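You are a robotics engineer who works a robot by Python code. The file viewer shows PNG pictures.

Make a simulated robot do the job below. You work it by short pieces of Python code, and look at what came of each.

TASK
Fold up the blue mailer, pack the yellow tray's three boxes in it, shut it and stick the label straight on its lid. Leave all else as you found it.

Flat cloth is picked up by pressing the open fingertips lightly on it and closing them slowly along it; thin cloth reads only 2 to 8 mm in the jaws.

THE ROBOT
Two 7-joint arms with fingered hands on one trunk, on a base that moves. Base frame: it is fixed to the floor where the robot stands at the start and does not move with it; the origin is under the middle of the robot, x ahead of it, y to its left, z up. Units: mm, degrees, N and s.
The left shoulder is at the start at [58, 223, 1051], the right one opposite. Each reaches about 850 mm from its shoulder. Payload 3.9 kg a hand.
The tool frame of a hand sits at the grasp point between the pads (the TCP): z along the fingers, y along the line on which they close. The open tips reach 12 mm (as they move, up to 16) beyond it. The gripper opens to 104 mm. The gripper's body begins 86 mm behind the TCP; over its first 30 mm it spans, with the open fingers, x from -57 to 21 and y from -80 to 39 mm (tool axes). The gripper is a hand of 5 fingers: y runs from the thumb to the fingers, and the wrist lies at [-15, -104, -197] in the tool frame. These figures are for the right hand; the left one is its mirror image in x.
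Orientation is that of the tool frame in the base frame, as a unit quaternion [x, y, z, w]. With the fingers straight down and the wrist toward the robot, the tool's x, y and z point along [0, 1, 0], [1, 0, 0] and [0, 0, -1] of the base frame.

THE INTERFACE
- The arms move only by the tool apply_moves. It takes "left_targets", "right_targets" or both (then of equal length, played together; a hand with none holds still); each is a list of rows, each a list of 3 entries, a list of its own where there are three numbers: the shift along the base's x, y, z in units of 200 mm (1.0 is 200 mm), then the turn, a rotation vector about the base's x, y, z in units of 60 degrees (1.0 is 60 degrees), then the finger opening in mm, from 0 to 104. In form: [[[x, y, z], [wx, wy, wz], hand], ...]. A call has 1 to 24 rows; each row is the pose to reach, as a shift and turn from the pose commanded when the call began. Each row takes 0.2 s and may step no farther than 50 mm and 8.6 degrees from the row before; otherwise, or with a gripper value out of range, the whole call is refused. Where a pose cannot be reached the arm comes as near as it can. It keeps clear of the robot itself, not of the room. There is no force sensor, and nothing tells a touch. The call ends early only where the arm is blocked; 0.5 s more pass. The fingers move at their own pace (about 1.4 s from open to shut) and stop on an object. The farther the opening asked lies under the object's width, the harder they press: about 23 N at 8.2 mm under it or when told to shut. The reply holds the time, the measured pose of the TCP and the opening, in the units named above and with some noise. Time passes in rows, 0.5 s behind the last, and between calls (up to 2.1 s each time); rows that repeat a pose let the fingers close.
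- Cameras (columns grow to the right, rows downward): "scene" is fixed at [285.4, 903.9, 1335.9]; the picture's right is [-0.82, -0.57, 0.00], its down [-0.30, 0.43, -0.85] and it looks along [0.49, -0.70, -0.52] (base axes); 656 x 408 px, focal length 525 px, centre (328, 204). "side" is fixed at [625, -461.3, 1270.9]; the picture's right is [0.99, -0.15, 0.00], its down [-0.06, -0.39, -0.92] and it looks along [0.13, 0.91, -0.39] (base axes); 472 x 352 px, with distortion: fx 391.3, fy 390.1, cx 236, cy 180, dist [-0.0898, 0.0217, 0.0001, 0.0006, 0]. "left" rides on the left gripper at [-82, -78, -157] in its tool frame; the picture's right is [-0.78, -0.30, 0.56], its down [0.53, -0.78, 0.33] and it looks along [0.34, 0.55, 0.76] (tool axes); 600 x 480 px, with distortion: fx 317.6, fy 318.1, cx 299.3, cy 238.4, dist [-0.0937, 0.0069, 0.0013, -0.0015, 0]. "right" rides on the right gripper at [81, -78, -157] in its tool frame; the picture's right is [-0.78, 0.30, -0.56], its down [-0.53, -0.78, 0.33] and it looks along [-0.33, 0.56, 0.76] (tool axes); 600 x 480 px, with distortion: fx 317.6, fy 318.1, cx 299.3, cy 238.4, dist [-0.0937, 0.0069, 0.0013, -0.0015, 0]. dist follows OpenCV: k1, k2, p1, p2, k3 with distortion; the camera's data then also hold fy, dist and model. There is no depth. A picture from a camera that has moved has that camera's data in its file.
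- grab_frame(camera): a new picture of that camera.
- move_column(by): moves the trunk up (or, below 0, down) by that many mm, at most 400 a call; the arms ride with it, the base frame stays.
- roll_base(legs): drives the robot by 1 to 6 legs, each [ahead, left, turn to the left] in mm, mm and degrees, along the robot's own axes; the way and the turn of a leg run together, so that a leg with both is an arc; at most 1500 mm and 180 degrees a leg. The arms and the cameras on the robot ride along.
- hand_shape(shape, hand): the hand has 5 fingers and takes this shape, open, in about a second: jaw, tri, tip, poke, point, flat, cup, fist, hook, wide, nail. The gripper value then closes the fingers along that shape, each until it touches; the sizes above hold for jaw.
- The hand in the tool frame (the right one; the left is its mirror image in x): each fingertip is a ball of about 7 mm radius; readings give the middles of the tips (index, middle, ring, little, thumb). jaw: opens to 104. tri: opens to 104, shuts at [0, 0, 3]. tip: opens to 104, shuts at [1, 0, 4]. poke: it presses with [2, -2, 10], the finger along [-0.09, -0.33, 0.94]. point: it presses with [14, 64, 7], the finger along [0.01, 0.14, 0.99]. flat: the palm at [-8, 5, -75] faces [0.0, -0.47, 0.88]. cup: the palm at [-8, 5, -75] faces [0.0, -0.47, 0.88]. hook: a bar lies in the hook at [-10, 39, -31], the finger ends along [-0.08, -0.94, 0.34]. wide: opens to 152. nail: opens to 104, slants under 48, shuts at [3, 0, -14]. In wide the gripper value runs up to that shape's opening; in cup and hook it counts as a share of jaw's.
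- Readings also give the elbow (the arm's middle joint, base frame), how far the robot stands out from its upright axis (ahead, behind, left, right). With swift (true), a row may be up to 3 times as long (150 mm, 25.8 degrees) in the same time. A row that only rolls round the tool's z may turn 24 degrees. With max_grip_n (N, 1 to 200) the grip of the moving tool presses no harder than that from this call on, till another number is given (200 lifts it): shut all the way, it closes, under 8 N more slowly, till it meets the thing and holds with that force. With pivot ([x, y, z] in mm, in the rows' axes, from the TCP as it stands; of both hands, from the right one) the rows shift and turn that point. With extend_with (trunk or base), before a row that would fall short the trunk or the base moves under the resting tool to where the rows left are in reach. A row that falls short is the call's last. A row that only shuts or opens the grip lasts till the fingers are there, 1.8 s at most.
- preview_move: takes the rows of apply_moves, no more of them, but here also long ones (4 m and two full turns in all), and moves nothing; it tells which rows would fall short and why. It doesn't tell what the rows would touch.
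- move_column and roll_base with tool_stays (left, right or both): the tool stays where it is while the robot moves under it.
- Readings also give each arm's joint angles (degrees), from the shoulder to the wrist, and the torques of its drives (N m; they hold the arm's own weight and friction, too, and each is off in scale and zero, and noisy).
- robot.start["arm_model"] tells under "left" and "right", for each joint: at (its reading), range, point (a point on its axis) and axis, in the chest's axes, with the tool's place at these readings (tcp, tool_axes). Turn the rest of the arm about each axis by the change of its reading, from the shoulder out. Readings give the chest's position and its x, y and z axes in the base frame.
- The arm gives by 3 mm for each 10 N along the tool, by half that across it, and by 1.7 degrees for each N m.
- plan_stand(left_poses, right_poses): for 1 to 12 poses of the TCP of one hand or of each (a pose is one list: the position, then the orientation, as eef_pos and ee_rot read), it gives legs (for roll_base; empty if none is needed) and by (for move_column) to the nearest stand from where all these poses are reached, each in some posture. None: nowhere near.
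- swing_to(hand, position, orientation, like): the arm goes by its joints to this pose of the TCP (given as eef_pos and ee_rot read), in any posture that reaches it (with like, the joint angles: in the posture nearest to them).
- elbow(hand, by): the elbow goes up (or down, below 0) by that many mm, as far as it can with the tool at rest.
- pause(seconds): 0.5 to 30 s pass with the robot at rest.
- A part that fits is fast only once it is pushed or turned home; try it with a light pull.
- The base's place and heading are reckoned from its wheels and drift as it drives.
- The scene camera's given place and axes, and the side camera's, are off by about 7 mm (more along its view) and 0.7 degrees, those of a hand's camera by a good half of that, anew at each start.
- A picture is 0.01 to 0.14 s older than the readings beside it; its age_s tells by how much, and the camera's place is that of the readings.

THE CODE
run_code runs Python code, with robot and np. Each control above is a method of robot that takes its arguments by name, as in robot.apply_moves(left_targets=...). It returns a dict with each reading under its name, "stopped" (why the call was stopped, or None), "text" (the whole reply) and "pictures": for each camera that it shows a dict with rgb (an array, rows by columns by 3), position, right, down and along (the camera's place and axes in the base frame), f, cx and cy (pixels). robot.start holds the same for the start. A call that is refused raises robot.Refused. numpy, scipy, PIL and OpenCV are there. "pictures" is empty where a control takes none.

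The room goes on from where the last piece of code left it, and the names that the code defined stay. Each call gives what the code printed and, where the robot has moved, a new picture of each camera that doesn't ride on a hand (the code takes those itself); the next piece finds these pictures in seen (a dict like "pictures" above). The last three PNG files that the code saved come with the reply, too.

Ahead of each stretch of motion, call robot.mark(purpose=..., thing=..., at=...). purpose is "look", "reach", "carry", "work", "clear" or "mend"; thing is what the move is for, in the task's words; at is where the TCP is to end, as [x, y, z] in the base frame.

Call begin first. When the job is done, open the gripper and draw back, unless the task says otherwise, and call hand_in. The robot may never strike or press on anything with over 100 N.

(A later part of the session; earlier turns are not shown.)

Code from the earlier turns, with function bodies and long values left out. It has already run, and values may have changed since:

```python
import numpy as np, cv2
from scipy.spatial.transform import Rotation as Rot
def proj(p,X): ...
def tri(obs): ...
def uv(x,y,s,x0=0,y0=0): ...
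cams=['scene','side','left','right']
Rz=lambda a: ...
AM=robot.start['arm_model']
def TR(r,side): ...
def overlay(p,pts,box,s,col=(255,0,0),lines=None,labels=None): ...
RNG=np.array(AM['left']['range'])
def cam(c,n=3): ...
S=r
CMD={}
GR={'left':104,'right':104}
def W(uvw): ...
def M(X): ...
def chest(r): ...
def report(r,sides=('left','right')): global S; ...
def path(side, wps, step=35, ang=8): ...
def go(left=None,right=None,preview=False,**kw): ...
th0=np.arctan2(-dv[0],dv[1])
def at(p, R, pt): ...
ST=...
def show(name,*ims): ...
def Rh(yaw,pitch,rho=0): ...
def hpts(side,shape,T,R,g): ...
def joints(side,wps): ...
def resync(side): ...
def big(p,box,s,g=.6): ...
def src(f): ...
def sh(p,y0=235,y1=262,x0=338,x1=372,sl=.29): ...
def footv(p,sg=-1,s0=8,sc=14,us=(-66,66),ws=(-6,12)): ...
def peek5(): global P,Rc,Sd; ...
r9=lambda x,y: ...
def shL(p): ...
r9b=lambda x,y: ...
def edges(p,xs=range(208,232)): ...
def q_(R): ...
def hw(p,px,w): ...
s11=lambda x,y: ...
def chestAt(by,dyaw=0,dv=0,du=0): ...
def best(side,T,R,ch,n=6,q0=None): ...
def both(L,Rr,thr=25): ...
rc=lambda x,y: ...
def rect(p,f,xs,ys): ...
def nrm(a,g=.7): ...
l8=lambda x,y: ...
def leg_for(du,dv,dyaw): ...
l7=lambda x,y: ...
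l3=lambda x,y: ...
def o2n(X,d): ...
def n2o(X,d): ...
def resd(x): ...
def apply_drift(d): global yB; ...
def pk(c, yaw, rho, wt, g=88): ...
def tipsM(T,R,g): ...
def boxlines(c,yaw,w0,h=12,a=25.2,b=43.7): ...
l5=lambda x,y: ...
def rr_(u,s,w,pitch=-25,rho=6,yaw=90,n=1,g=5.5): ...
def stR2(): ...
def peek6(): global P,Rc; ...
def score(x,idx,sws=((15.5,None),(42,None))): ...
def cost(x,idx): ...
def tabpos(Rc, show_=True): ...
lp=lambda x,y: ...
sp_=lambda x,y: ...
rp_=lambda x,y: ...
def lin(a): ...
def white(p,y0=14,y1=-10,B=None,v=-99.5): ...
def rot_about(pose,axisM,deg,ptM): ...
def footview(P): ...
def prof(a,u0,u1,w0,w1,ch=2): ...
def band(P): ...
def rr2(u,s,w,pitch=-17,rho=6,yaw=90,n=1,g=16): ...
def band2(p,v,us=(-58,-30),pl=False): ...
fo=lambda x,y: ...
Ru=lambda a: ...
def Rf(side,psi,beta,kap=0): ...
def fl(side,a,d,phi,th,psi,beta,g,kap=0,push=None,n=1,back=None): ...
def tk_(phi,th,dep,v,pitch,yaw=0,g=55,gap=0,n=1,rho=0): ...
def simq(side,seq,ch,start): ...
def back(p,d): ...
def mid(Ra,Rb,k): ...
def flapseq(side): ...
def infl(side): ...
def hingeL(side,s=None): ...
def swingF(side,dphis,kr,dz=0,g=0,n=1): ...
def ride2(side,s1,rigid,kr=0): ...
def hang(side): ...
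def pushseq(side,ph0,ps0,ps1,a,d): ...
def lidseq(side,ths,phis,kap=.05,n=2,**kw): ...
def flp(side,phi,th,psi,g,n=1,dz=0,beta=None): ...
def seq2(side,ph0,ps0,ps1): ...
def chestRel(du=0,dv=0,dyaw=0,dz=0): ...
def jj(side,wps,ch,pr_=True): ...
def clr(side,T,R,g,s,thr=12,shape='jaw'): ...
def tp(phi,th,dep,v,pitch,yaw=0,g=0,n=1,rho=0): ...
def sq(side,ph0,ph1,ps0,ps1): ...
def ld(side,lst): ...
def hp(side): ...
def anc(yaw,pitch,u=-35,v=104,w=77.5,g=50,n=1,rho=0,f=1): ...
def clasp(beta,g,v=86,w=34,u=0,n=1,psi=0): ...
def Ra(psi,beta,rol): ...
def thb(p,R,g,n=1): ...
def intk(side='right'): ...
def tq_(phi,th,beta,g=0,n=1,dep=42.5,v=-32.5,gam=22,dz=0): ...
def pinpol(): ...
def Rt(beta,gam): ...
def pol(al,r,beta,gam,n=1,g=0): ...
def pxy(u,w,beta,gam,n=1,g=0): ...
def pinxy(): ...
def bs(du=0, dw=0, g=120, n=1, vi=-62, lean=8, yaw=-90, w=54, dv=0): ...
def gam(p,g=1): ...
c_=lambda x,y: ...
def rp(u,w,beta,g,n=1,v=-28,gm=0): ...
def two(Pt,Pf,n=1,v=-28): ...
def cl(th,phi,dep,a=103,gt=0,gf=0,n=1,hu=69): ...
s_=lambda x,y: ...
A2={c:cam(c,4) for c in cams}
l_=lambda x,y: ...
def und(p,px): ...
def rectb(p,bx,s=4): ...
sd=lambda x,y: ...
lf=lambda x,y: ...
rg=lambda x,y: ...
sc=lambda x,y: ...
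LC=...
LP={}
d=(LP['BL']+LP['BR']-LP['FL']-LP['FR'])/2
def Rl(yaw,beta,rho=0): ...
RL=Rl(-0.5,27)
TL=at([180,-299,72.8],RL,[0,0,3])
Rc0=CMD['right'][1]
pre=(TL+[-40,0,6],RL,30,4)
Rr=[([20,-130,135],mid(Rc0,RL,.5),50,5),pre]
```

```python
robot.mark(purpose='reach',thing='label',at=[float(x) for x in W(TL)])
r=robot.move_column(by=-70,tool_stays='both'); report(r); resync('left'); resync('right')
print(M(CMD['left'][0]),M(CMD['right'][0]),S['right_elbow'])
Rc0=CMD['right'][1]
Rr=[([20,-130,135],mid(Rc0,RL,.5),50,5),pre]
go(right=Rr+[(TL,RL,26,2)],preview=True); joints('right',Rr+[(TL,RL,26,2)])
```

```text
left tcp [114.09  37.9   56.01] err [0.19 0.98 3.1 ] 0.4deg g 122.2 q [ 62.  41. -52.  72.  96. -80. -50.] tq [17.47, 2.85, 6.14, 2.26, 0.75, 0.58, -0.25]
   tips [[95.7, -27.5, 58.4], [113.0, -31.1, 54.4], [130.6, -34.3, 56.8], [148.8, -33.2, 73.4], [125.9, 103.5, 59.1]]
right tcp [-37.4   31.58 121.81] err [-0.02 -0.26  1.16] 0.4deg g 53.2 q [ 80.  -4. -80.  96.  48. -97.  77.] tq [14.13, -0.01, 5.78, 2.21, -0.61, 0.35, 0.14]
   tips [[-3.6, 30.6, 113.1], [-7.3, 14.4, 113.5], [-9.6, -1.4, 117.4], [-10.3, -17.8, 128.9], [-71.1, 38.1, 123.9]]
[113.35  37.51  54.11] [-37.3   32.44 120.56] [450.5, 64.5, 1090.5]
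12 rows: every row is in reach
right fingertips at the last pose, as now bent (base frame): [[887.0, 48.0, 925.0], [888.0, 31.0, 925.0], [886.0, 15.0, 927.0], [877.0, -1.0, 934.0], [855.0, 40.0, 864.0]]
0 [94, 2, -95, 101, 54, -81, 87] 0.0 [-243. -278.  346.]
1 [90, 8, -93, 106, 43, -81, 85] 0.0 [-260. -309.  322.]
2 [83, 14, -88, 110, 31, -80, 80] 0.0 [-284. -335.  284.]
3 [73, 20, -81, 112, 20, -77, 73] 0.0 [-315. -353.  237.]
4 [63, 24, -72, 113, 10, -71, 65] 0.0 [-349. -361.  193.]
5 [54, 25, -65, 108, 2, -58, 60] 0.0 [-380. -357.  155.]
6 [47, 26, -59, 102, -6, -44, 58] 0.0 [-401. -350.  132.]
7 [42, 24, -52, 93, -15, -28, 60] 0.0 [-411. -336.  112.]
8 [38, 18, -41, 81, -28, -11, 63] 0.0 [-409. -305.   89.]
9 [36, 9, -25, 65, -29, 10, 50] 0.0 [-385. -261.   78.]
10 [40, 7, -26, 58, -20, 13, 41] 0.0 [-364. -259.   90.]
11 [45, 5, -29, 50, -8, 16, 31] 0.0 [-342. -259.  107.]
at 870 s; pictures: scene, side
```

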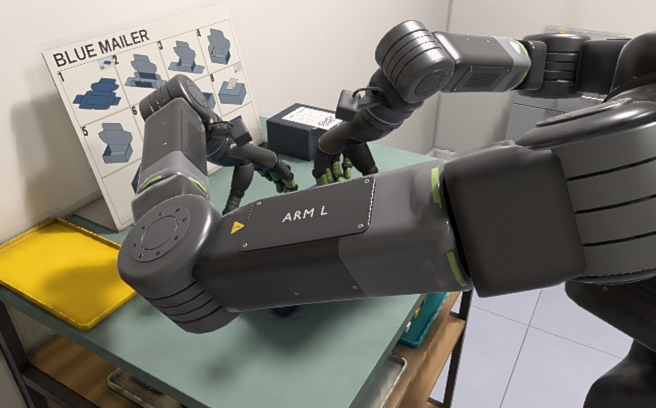

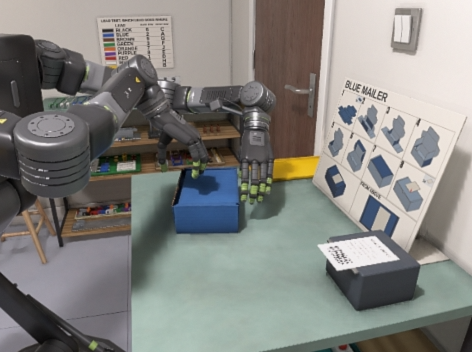

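```python
r=robot.hand_shape(shape='tri',hand='right'); report(r); GR['right']=104.; print(S['right_fingertips'])
Rr=[([20,-130,140],mid(Rc0,RL,.5),60,5),(TL+[-40,0,7],RL,28,5)]
r=go(right=Rr,max_grip_n=20); print(S['right_fingertips'],M(np.array(S['right_elbow'])))
A2={c:cam(c,3) for c in cams}
show('a.png',big(A2['side'],(150,180,440,352),4,.8),big(A2['right'],(150,130,450,400),2,.8))
```

```text
left tcp [113.47  36.55  54.41] err [ 0.12 -0.95  0.3 ] 0.1deg g 122.2 q [ 62.  41. -52.  72.  96. -80. -50.] tq [18.23, 3.38, 6.58, 2.84, 0.77, 0.57, -0.17]
   tips [[95.1, -28.9, 56.8], [112.4, -32.5, 52.8], [129.9, -35.7, 55.1], [148.2, -34.6, 71.7], [125.3, 102.2, 57.5]]
right tcp [-37.05  32.15 120.31] err [ 0.25 -0.29 -0.25] 0.0deg g 103.1 q [ 80.  -4. -80.  96.  48. -97.  77.] tq [14.93, -0.7, 6.07, 2.44, -0.62, 0.28, 0.16]
   tips [[17.2, 30.6, 109.9], [18.2, 11.6, 108.8], [-42.8, 8.1, 172.2], [-45.3, -3.6, 179.3], [-94.6, 44.2, 126.3]]
[[9.3, 54.4, 3.5], [-9.1, 59.2, 4.0], [-24.8, -7.4, -51.3], [-36.8, -8.5, -58.3], [0.4, -59.1, 1.5]]
left tcp [113.35  36.36  54.41] err [-0.   -1.15  0.3 ] 0.1deg g 122.2 q [ 62.  41. -52.  72.  96. -80. -50.] tq [17.85, 3.12, 6.57, 2.65, 0.79, 0.58, -0.22]
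   tips [[94.9, -29.1, 56.8], [112.3, -32.7, 52.8], [129.8, -35.8, 55.1], [148.1, -34.8, 71.7], [125.2, 102.0, 57.5]]
right tcp [ 136.21 -297.5    82.11] err [-1.12  1.48  0.95] 0.3deg g 27.8 q [ 55.  26. -72.  67. -90. -26. 149.] tq [16.1, 3.31, 5.78, 4.64, -0.15, -0.71, 0.1]
   tips [[149.0, -289.2, 98.7], [149.5, -305.8, 99.3], [83.6, -321.6, 100.9], [76.1, -333.4, 102.3], [128.6, -298.1, 60.8]]
  >> right joints allow a turn about the tool's z of: [220.0, -120.0]
[[8.5, 20.5, 3.8], [-8.1, 21.4, 4.1], [-24.8, -7.0, -55.1], [-36.7, -9.0, -62.3], [-0.8, -22.4, 2.9]] [-379.11 -357.94  157.41]
at 874 s; pictures: scene, side, a.png
```

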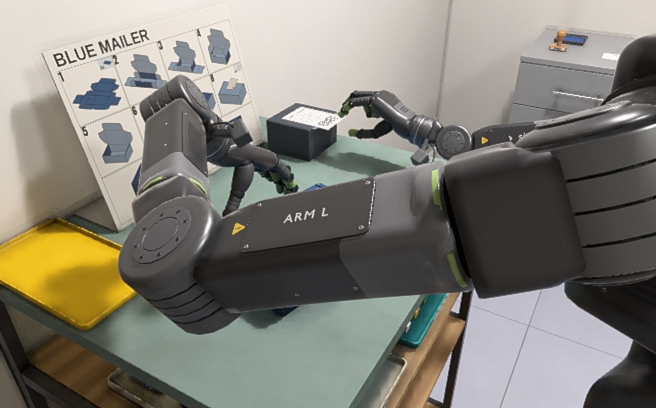

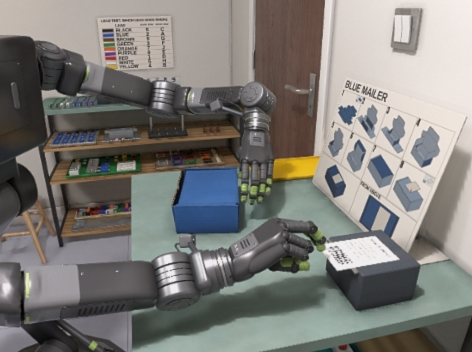

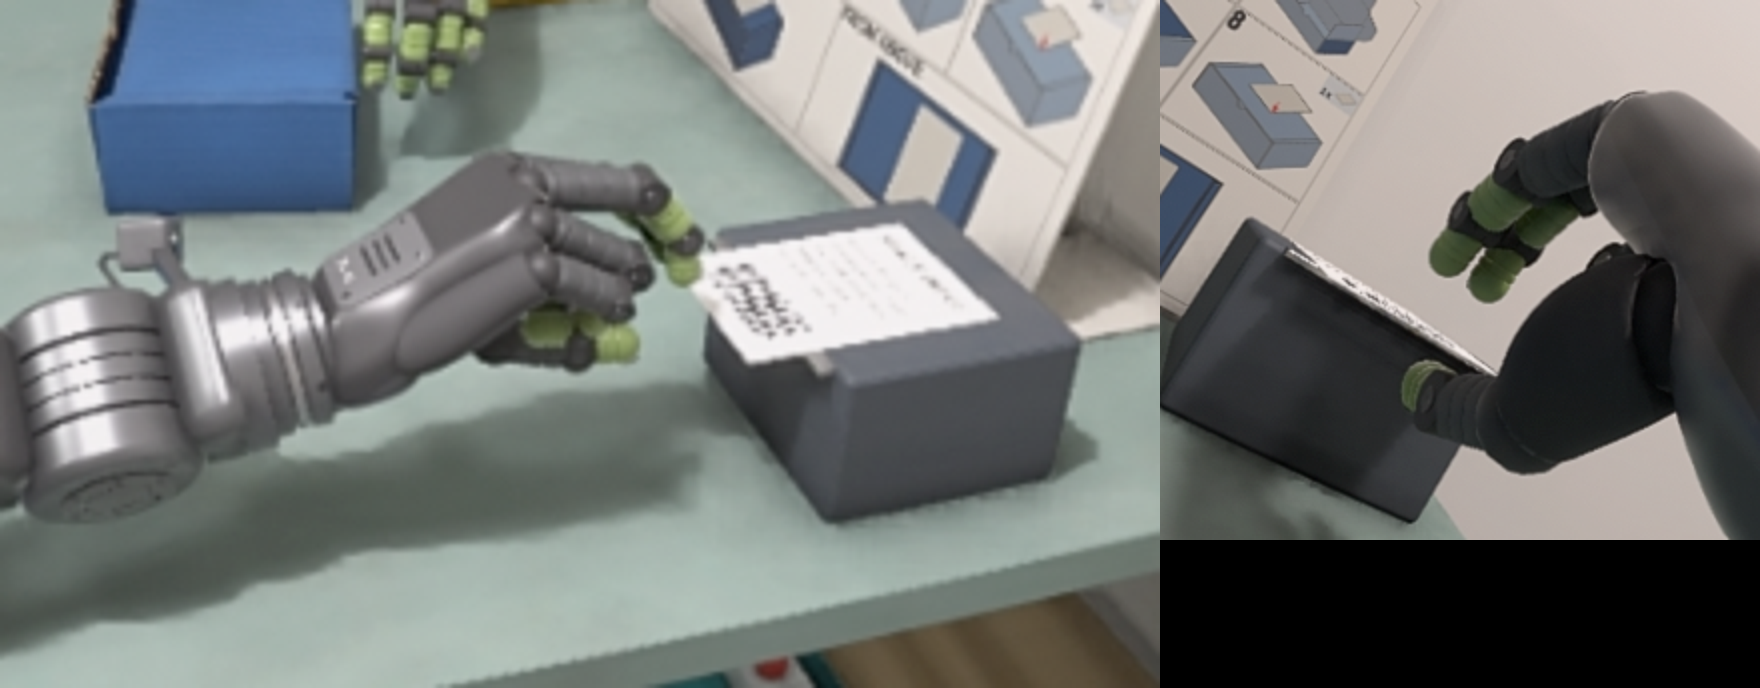

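```python
def jaxes(side,r=None):
    r=r or S; cp,cR=chest(r); m=AM[side]; q=r[side+'_joint angles']; R=np.eye(3); t=np.zeros(3); Ps=[];As_=[]
    for i in range(7):
        p=np.array(m['point'][i]); a=np.array(m['axis'][i]); a=a/np.linalg.norm(a); Ps.append(M(cR@(R@p+t)+cp)); As_.append(Rz(th0).T@cR@R@a)
        Ri=Rot.from_rotvec(a*np.radians(q[i]-m['at'][i])).as_matrix(); t=R@(p-Ri@p)+t; R=R@Ri
    return np.array(Ps),np.array(As_)
Pj,Aj=jaxes('right'); print(Pj[4:].round(),Aj[5].round(2))
wc=M(TR(S,'right')[0]+TR(S,'right')[1]@np.array([-15,-104,-197.])); print('wrist',wc)
for h in(-70,-60,-50,0,50,60,70): print(h,(wc+Aj[5]*h).round(),((proj(A2['side'],W(wc+Aj[5]*h))[0]-[150,180])*4).round())
pts=[W(LP[k]) for k in('FL','FR','BR','BL')]
show('a.png',overlay(A2['right'],pts,(190,220,350,340),8))
go(right=[(TL,RL,24,2)],preview=True)
```

```text
[[-285. -356.  123.]
 [ -89. -311.   78.]
 [ -35. -312.   88.]] [-0.08  0.86  0.51]
wrist [ -86.73 -309.38   79.1 ]
-70 [ -81. -369.   43.] [141. 586.]
-60 [ -82. -361.   48.] [134. 559.]
-50 [ -83. -352.   54.] [128. 531.]
0 [ -87. -309.   79.] [ 99. 402.]
50 [ -91. -267.  105.] [ 73. 283.]
60 [ -91. -258.  110.] [ 68. 261.]
70 [ -92. -249.  115.] [ 63. 239.]
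2 rows: every row is in reach
right fingertips at the last pose, as now bent (base frame): [[881.0, 49.0, 913.0], [882.0, 32.0, 913.0], [818.0, 12.0, 915.0], [812.0, -1.0, 916.0], [861.0, 40.0, 875.0]]
at 874 s; pictures: scene, side, a.png
```

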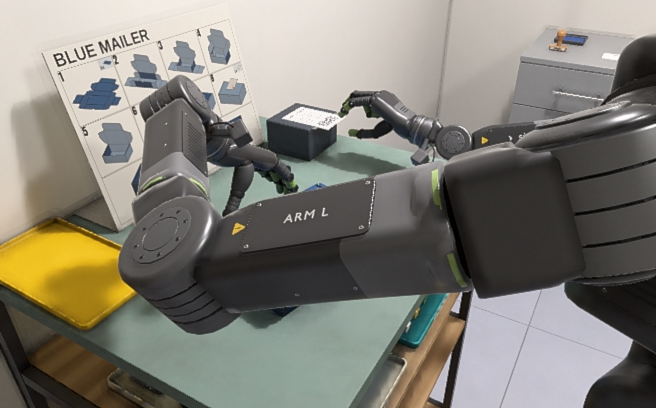

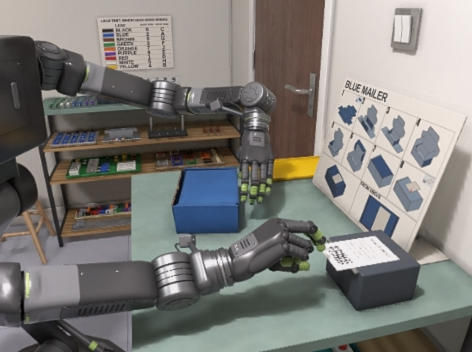

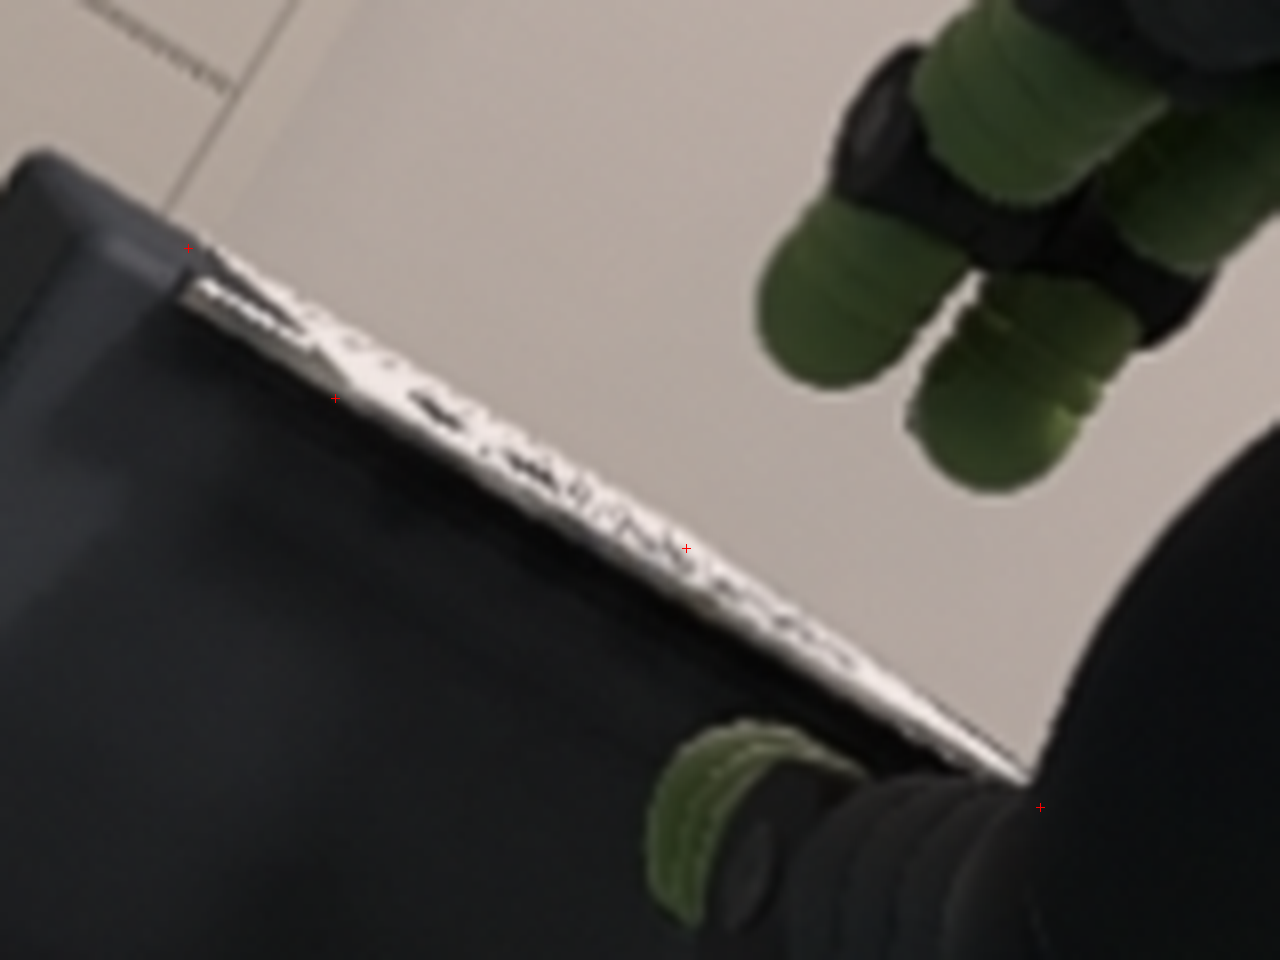

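```python
RL=Rl(-0.5,25.5); TL=at([180,-300,72.6],RL,[0,0,3])
r=go(right=[(TL+[-12,0,1.5],RL,22,1),(TL,RL,16,1),(None,None,0,1)],max_grip_n=7); print(S['right_fingertips'])
A2={c:cam(c,3) for c in cams}
show('a.png',big(A2['side'],(270,200,440,330),6,.9),big(A2['right'],(150,170,420,400),3,.8))
show('b.png',big(A2['left'],(55,60,255,260),4,1),big(A2['scene'],(255,80,415,180),6,1))
```

```text
left tcp [113.36  36.46  54.31] err [ 0.01 -1.05  0.2 ] 0.1deg g 122.2 q [ 62.  41. -52.  72.  96. -80. -50.] tq [18.08, 3.87, 6.77, 2.91, 0.81, 0.57, -0.18]
   tips [[94.9, -29.0, 56.7], [112.3, -32.6, 52.7], [129.8, -35.7, 55.0], [148.1, -34.7, 71.6], [125.2, 102.1, 57.4]]
right tcp [ 176.32 -299.02   75.81] err [-0.97  0.96  1.92] 0.3deg g 0.0 q [  60.   17.  -78.   50. -101.  -31.  166.] tq [15.72, 1.72, 4.05, 3.76, 0.01, -0.39, -0.01]
   tips [[183.2, -289.9, 79.5], [182.3, -308.3, 79.8], [118.7, -323.6, 95.0], [112.2, -334.2, 96.6], [175.5, -298.5, 68.8]]
  >> right joints allow a turn about the tool's z of: [230.0, -10.0]
[[9.2, 6.2, 4.6], [-9.2, 6.2, 3.8], [-25.1, -7.1, -60.1], [-35.8, -8.3, -66.6], [0.5, -6.7, 2.2]]
at 876 s; pictures: scene, side, a.png, b.png
```

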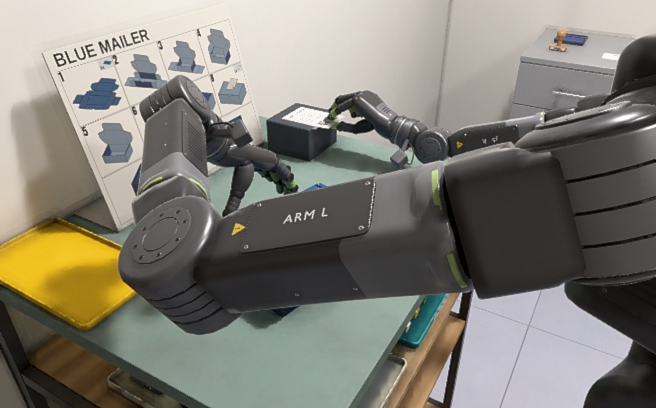

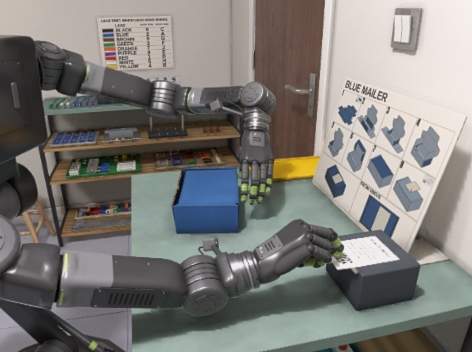

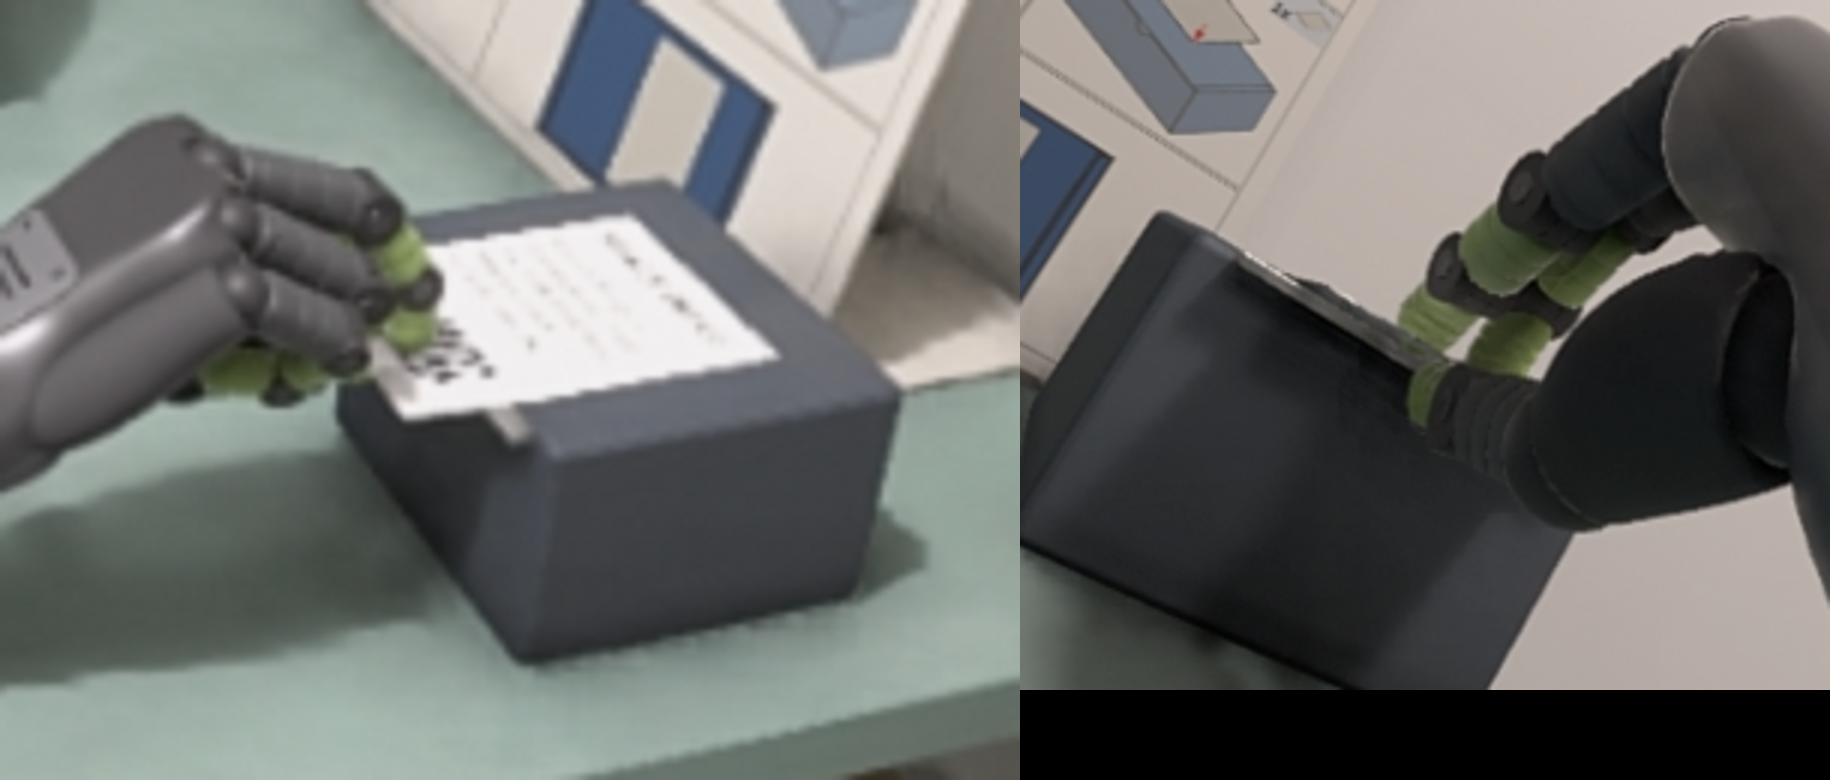

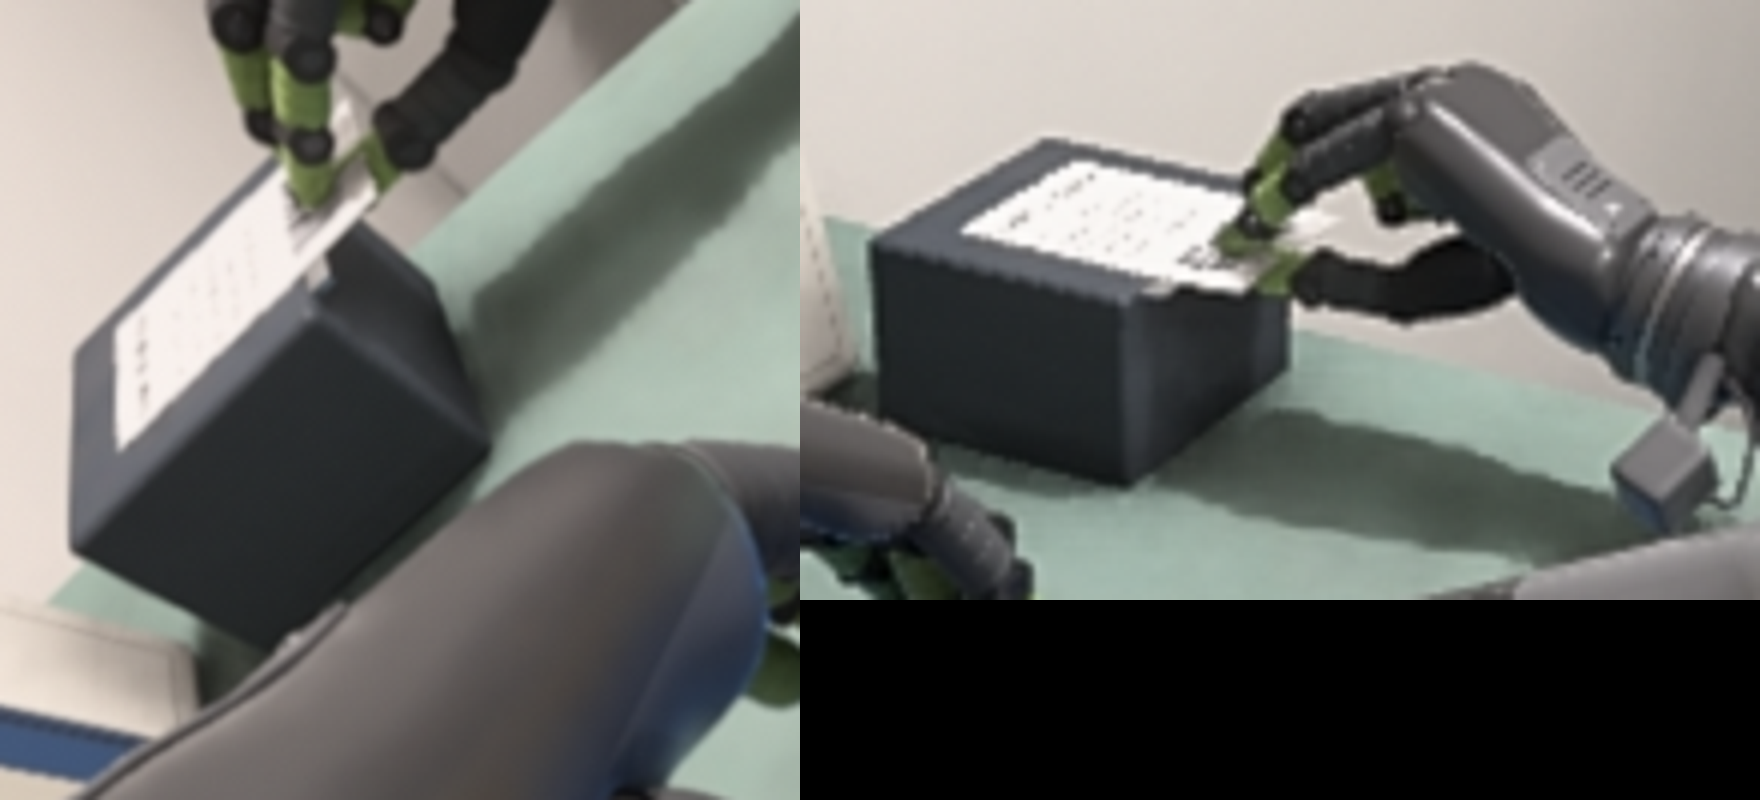

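```python
A={c:cam(c,4) for c in cams}
show('a.png',big(A['scene'],(0,0,656,408),3,.8))
show('b.png',big(A['left'],(0,0,600,480),1,.7),big(A['right'],(0,0,600,480),2,.7))
show('c.png',big(A['side'],(0,0,472,352),4,.7))
print(ST); print(M(CMD['right'][0]),TL,GR); print(LP)
```

```text
{'u': 29.34332922422681, 'v': 52.01473350630319, 'w': 0, 'yaw': -12.761237327002721, 'tilt': 0, 'roll': 0, 'front': 87.78717967425897, 'back': 88.97474129930761, 'lid': 93.48056460846169, 'tuck': 85, 'earLF': 90, 'earRF': 90, 'earLB': 90, 'earRB': 90, 'outL': 90, 'outR': 90, 'spL': 86, 'spR': 84, 'inL': 94, 'inR': 96, 'dustL': 88.95132514831596, 'dustR': 93.3653971479694}
[ 177.29 -299.98   73.89] [ 177.29 -299.98   73.89] {'left': 120.0, 'right': 0.0}
{'FL': array([ 165.27, -259.96,   72.15]), 'FR': array([ 164.76, -337.25,   72.61]), 'BL': array([ 279.52, -260.67,   73.31]), 'BR': array([ 279.25, -338.55,   73.41]), 'bar': array([ 189.88, -249.17,   70.41])}
at 876 s; pictures: a.png, b.png, c.png
```

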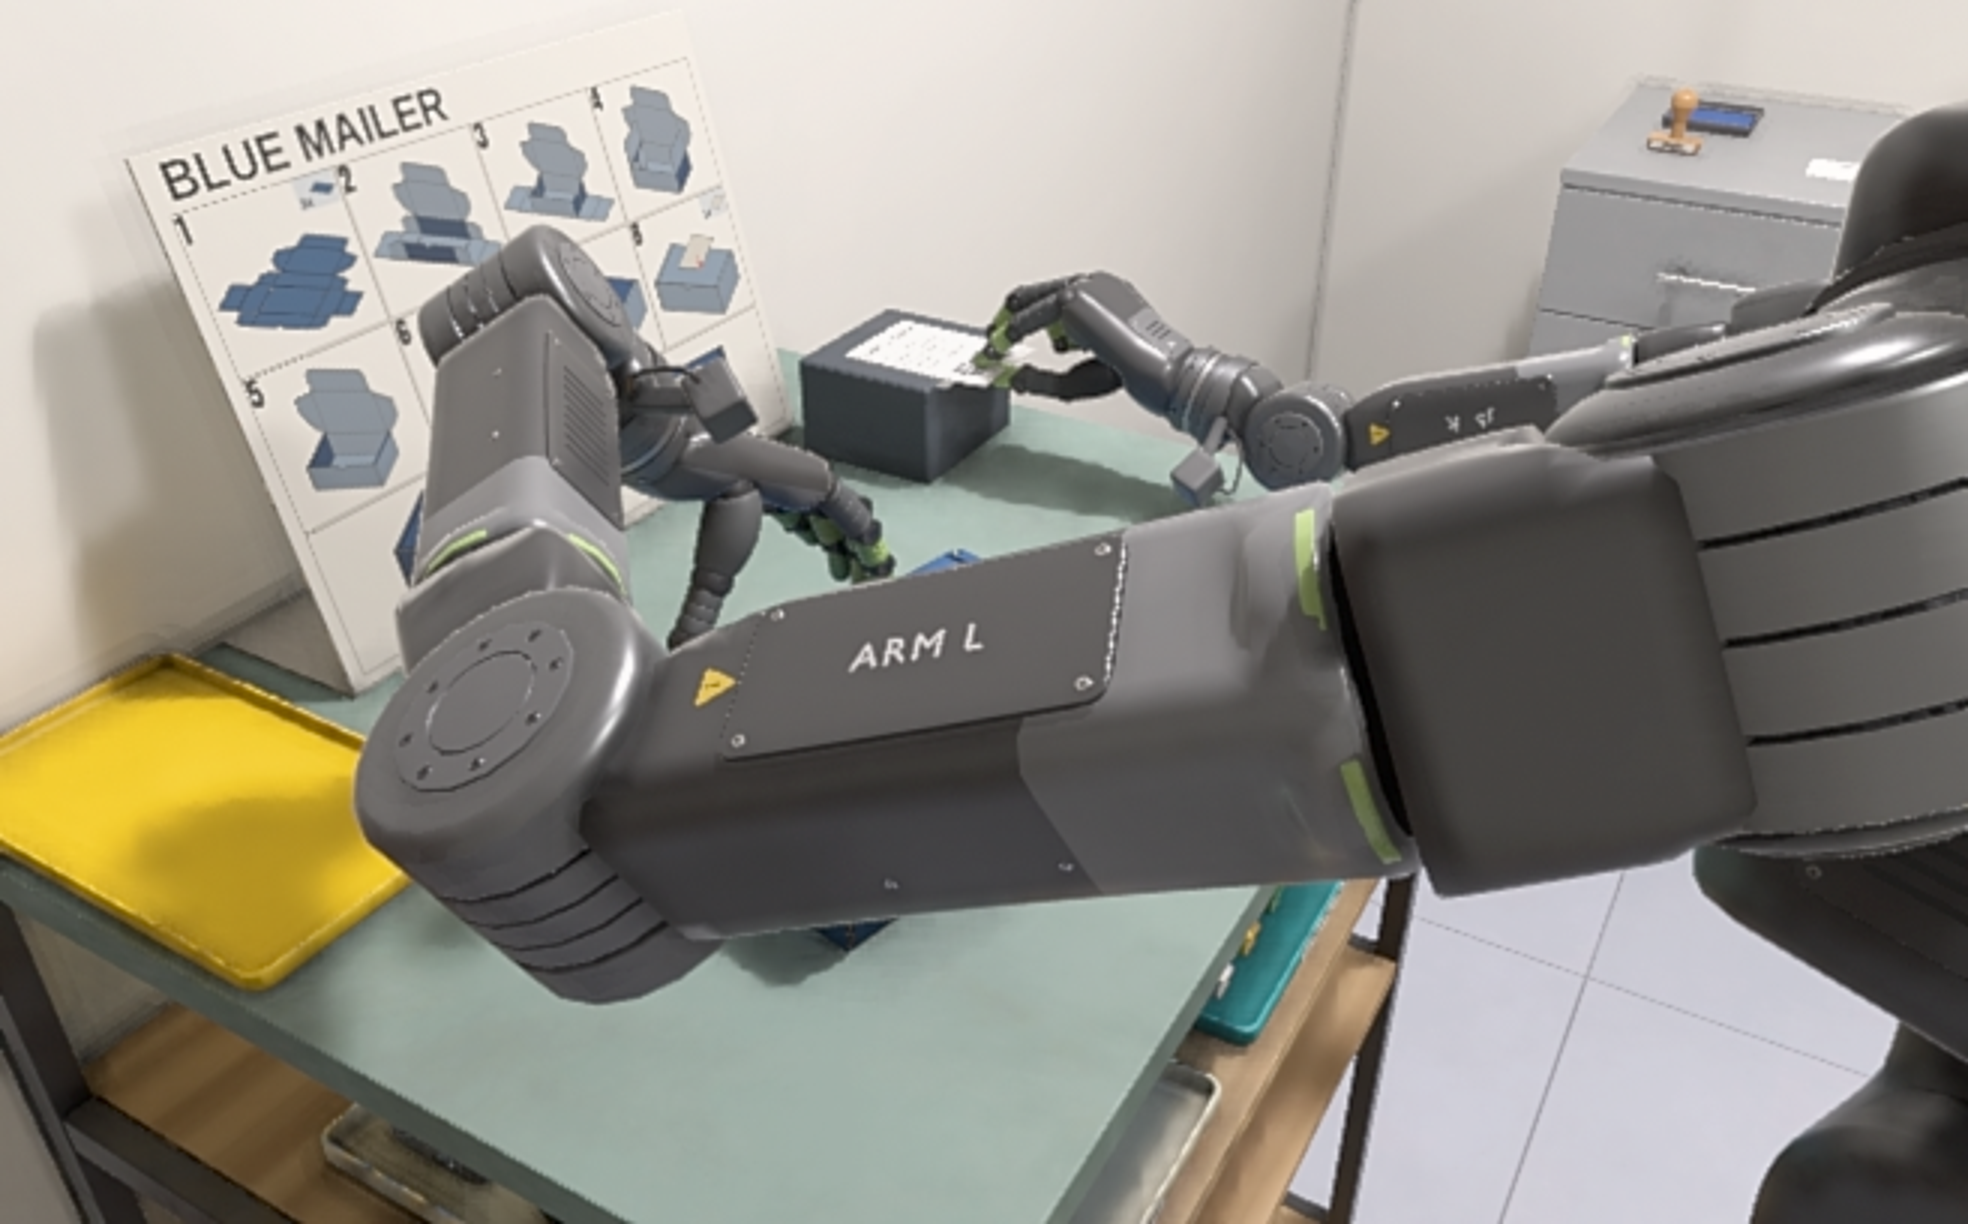

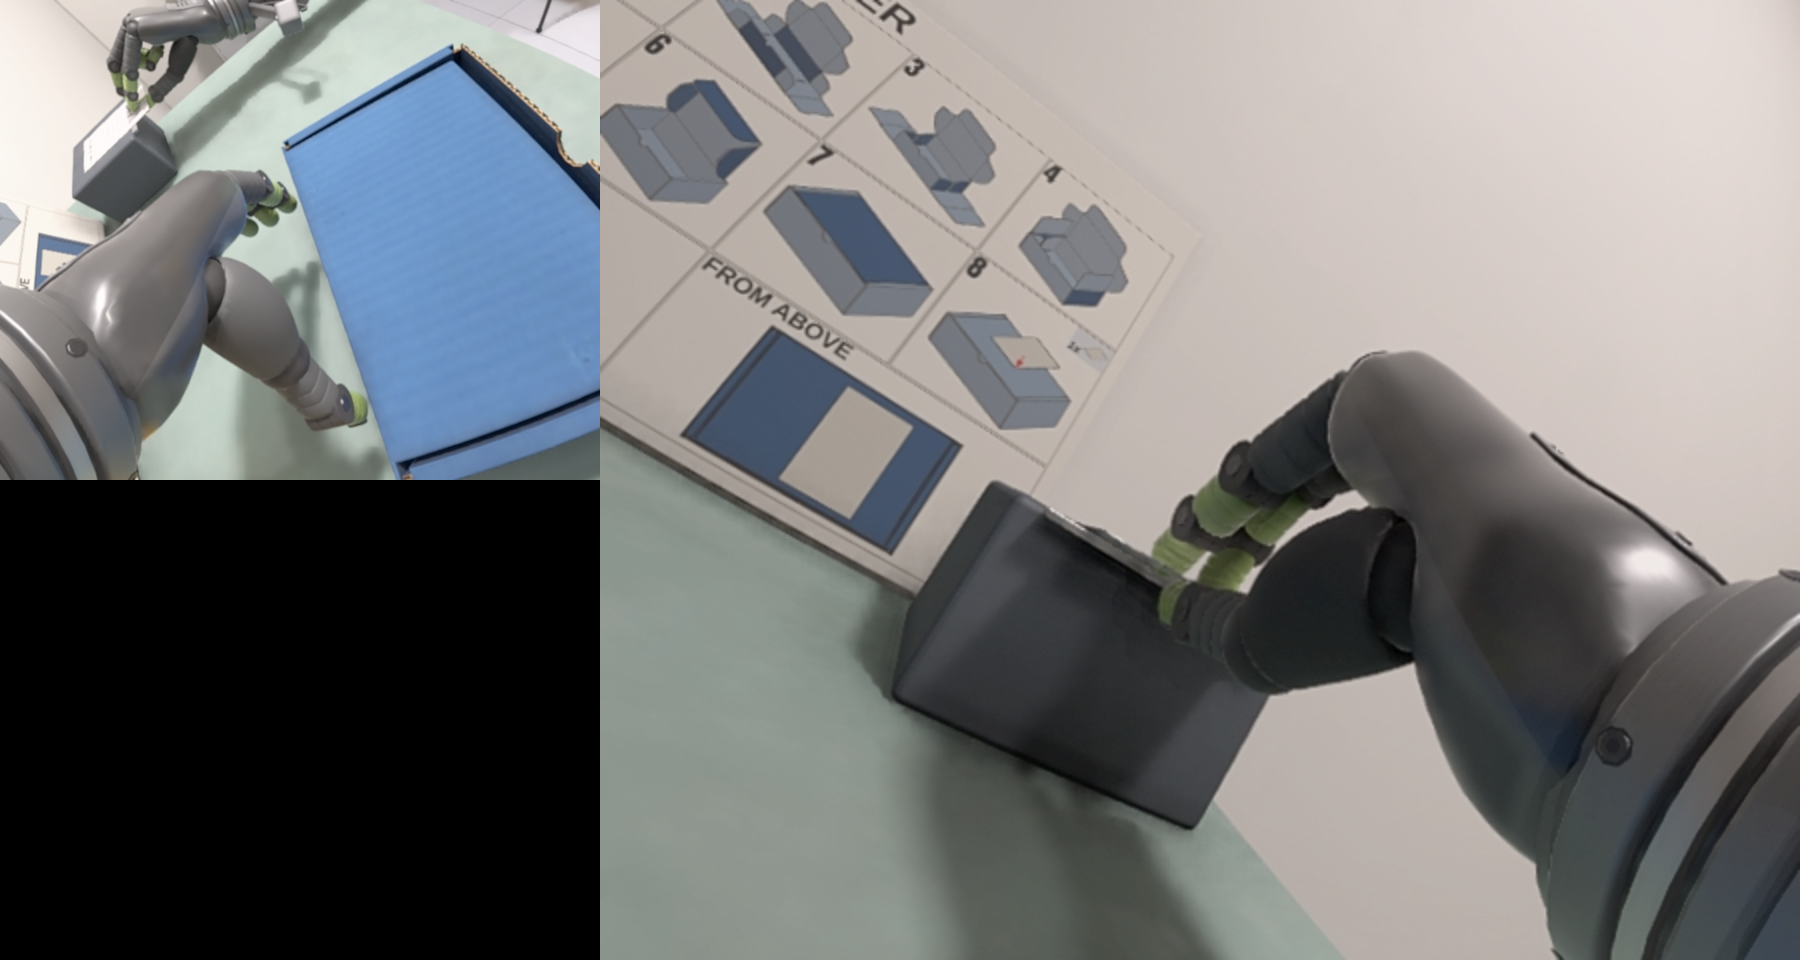

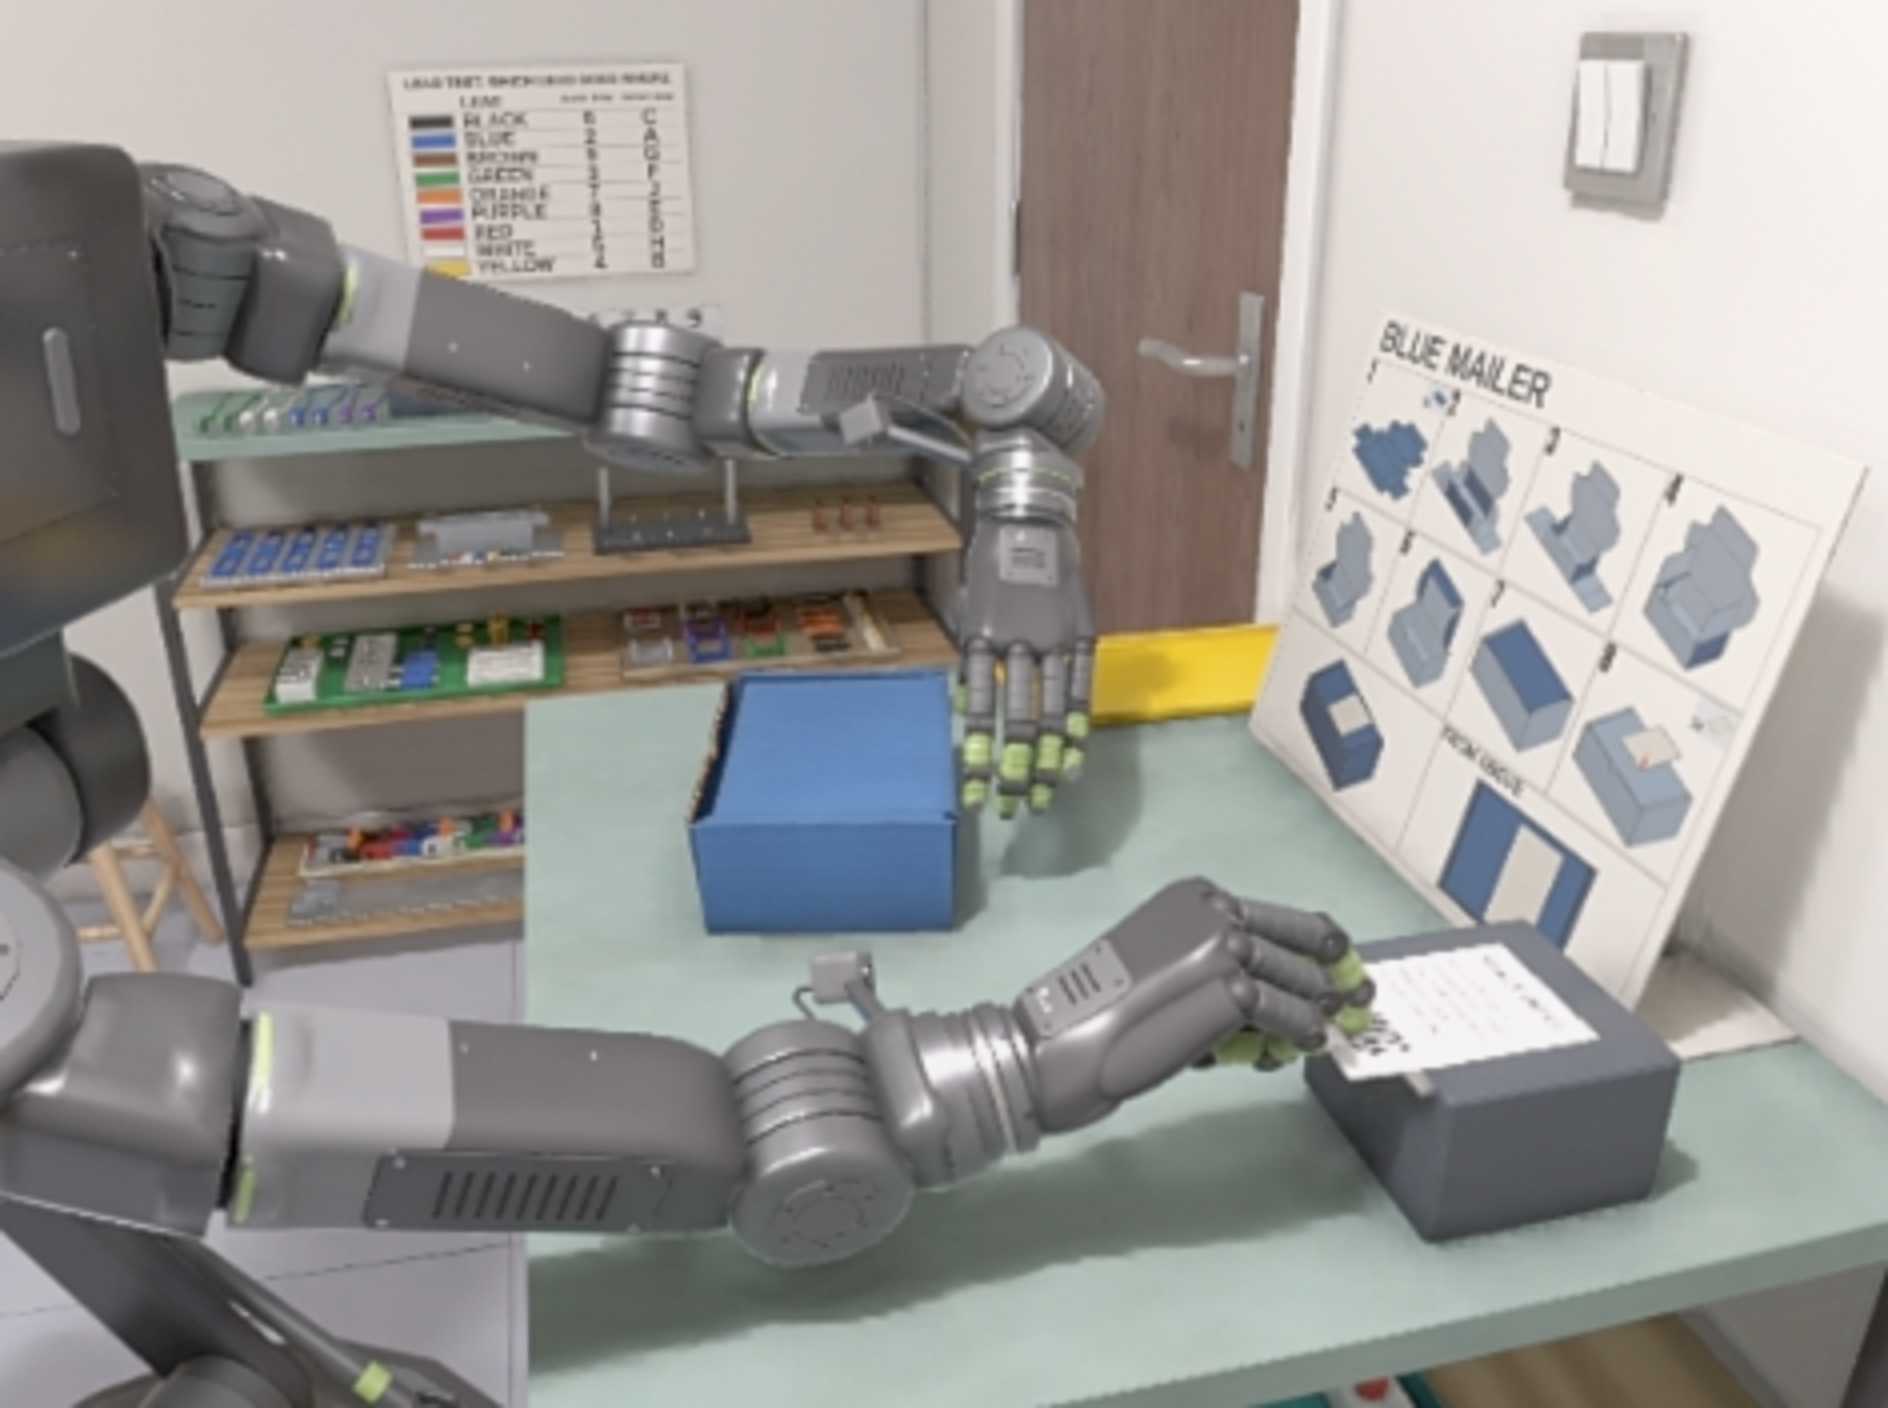

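```python
wps=[(TL+[1,0,10],None,None),(TL+[3,0,22],None,None),(TL+[6,0,36],None,None),(TL+[10,0,50],Rl(-.5,22),None),(TL+[10,0,70],Rl(-.5,16),None)]
joints('right',wps)
print(RNG)
show('a.png',big(A['side'],(310,215,430,290),12,1.0))
show('b.png',big(A['scene'],(265,85,385,150),12,1.0))
show('c.png',big(A['left'],(60,40,200,200),8,1.0))
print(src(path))
```

```text
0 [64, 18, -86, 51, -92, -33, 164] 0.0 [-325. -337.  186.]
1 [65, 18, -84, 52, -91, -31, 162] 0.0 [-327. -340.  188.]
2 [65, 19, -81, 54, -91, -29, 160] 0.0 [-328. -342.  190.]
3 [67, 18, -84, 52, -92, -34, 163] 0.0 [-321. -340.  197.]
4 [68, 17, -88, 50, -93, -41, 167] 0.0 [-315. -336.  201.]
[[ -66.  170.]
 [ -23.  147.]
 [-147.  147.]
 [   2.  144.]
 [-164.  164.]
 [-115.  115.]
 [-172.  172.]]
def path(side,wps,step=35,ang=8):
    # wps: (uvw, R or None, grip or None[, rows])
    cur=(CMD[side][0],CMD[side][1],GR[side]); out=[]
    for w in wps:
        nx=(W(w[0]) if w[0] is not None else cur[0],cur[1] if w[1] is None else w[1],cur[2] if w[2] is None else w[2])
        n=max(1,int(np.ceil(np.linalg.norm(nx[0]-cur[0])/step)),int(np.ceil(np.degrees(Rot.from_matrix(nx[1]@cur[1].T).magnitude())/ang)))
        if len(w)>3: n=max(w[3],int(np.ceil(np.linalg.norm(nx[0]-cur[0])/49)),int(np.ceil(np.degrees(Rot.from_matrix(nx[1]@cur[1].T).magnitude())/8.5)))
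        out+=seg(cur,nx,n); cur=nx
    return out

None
at 876 s; pictures: a.png, b.png, c.png
```

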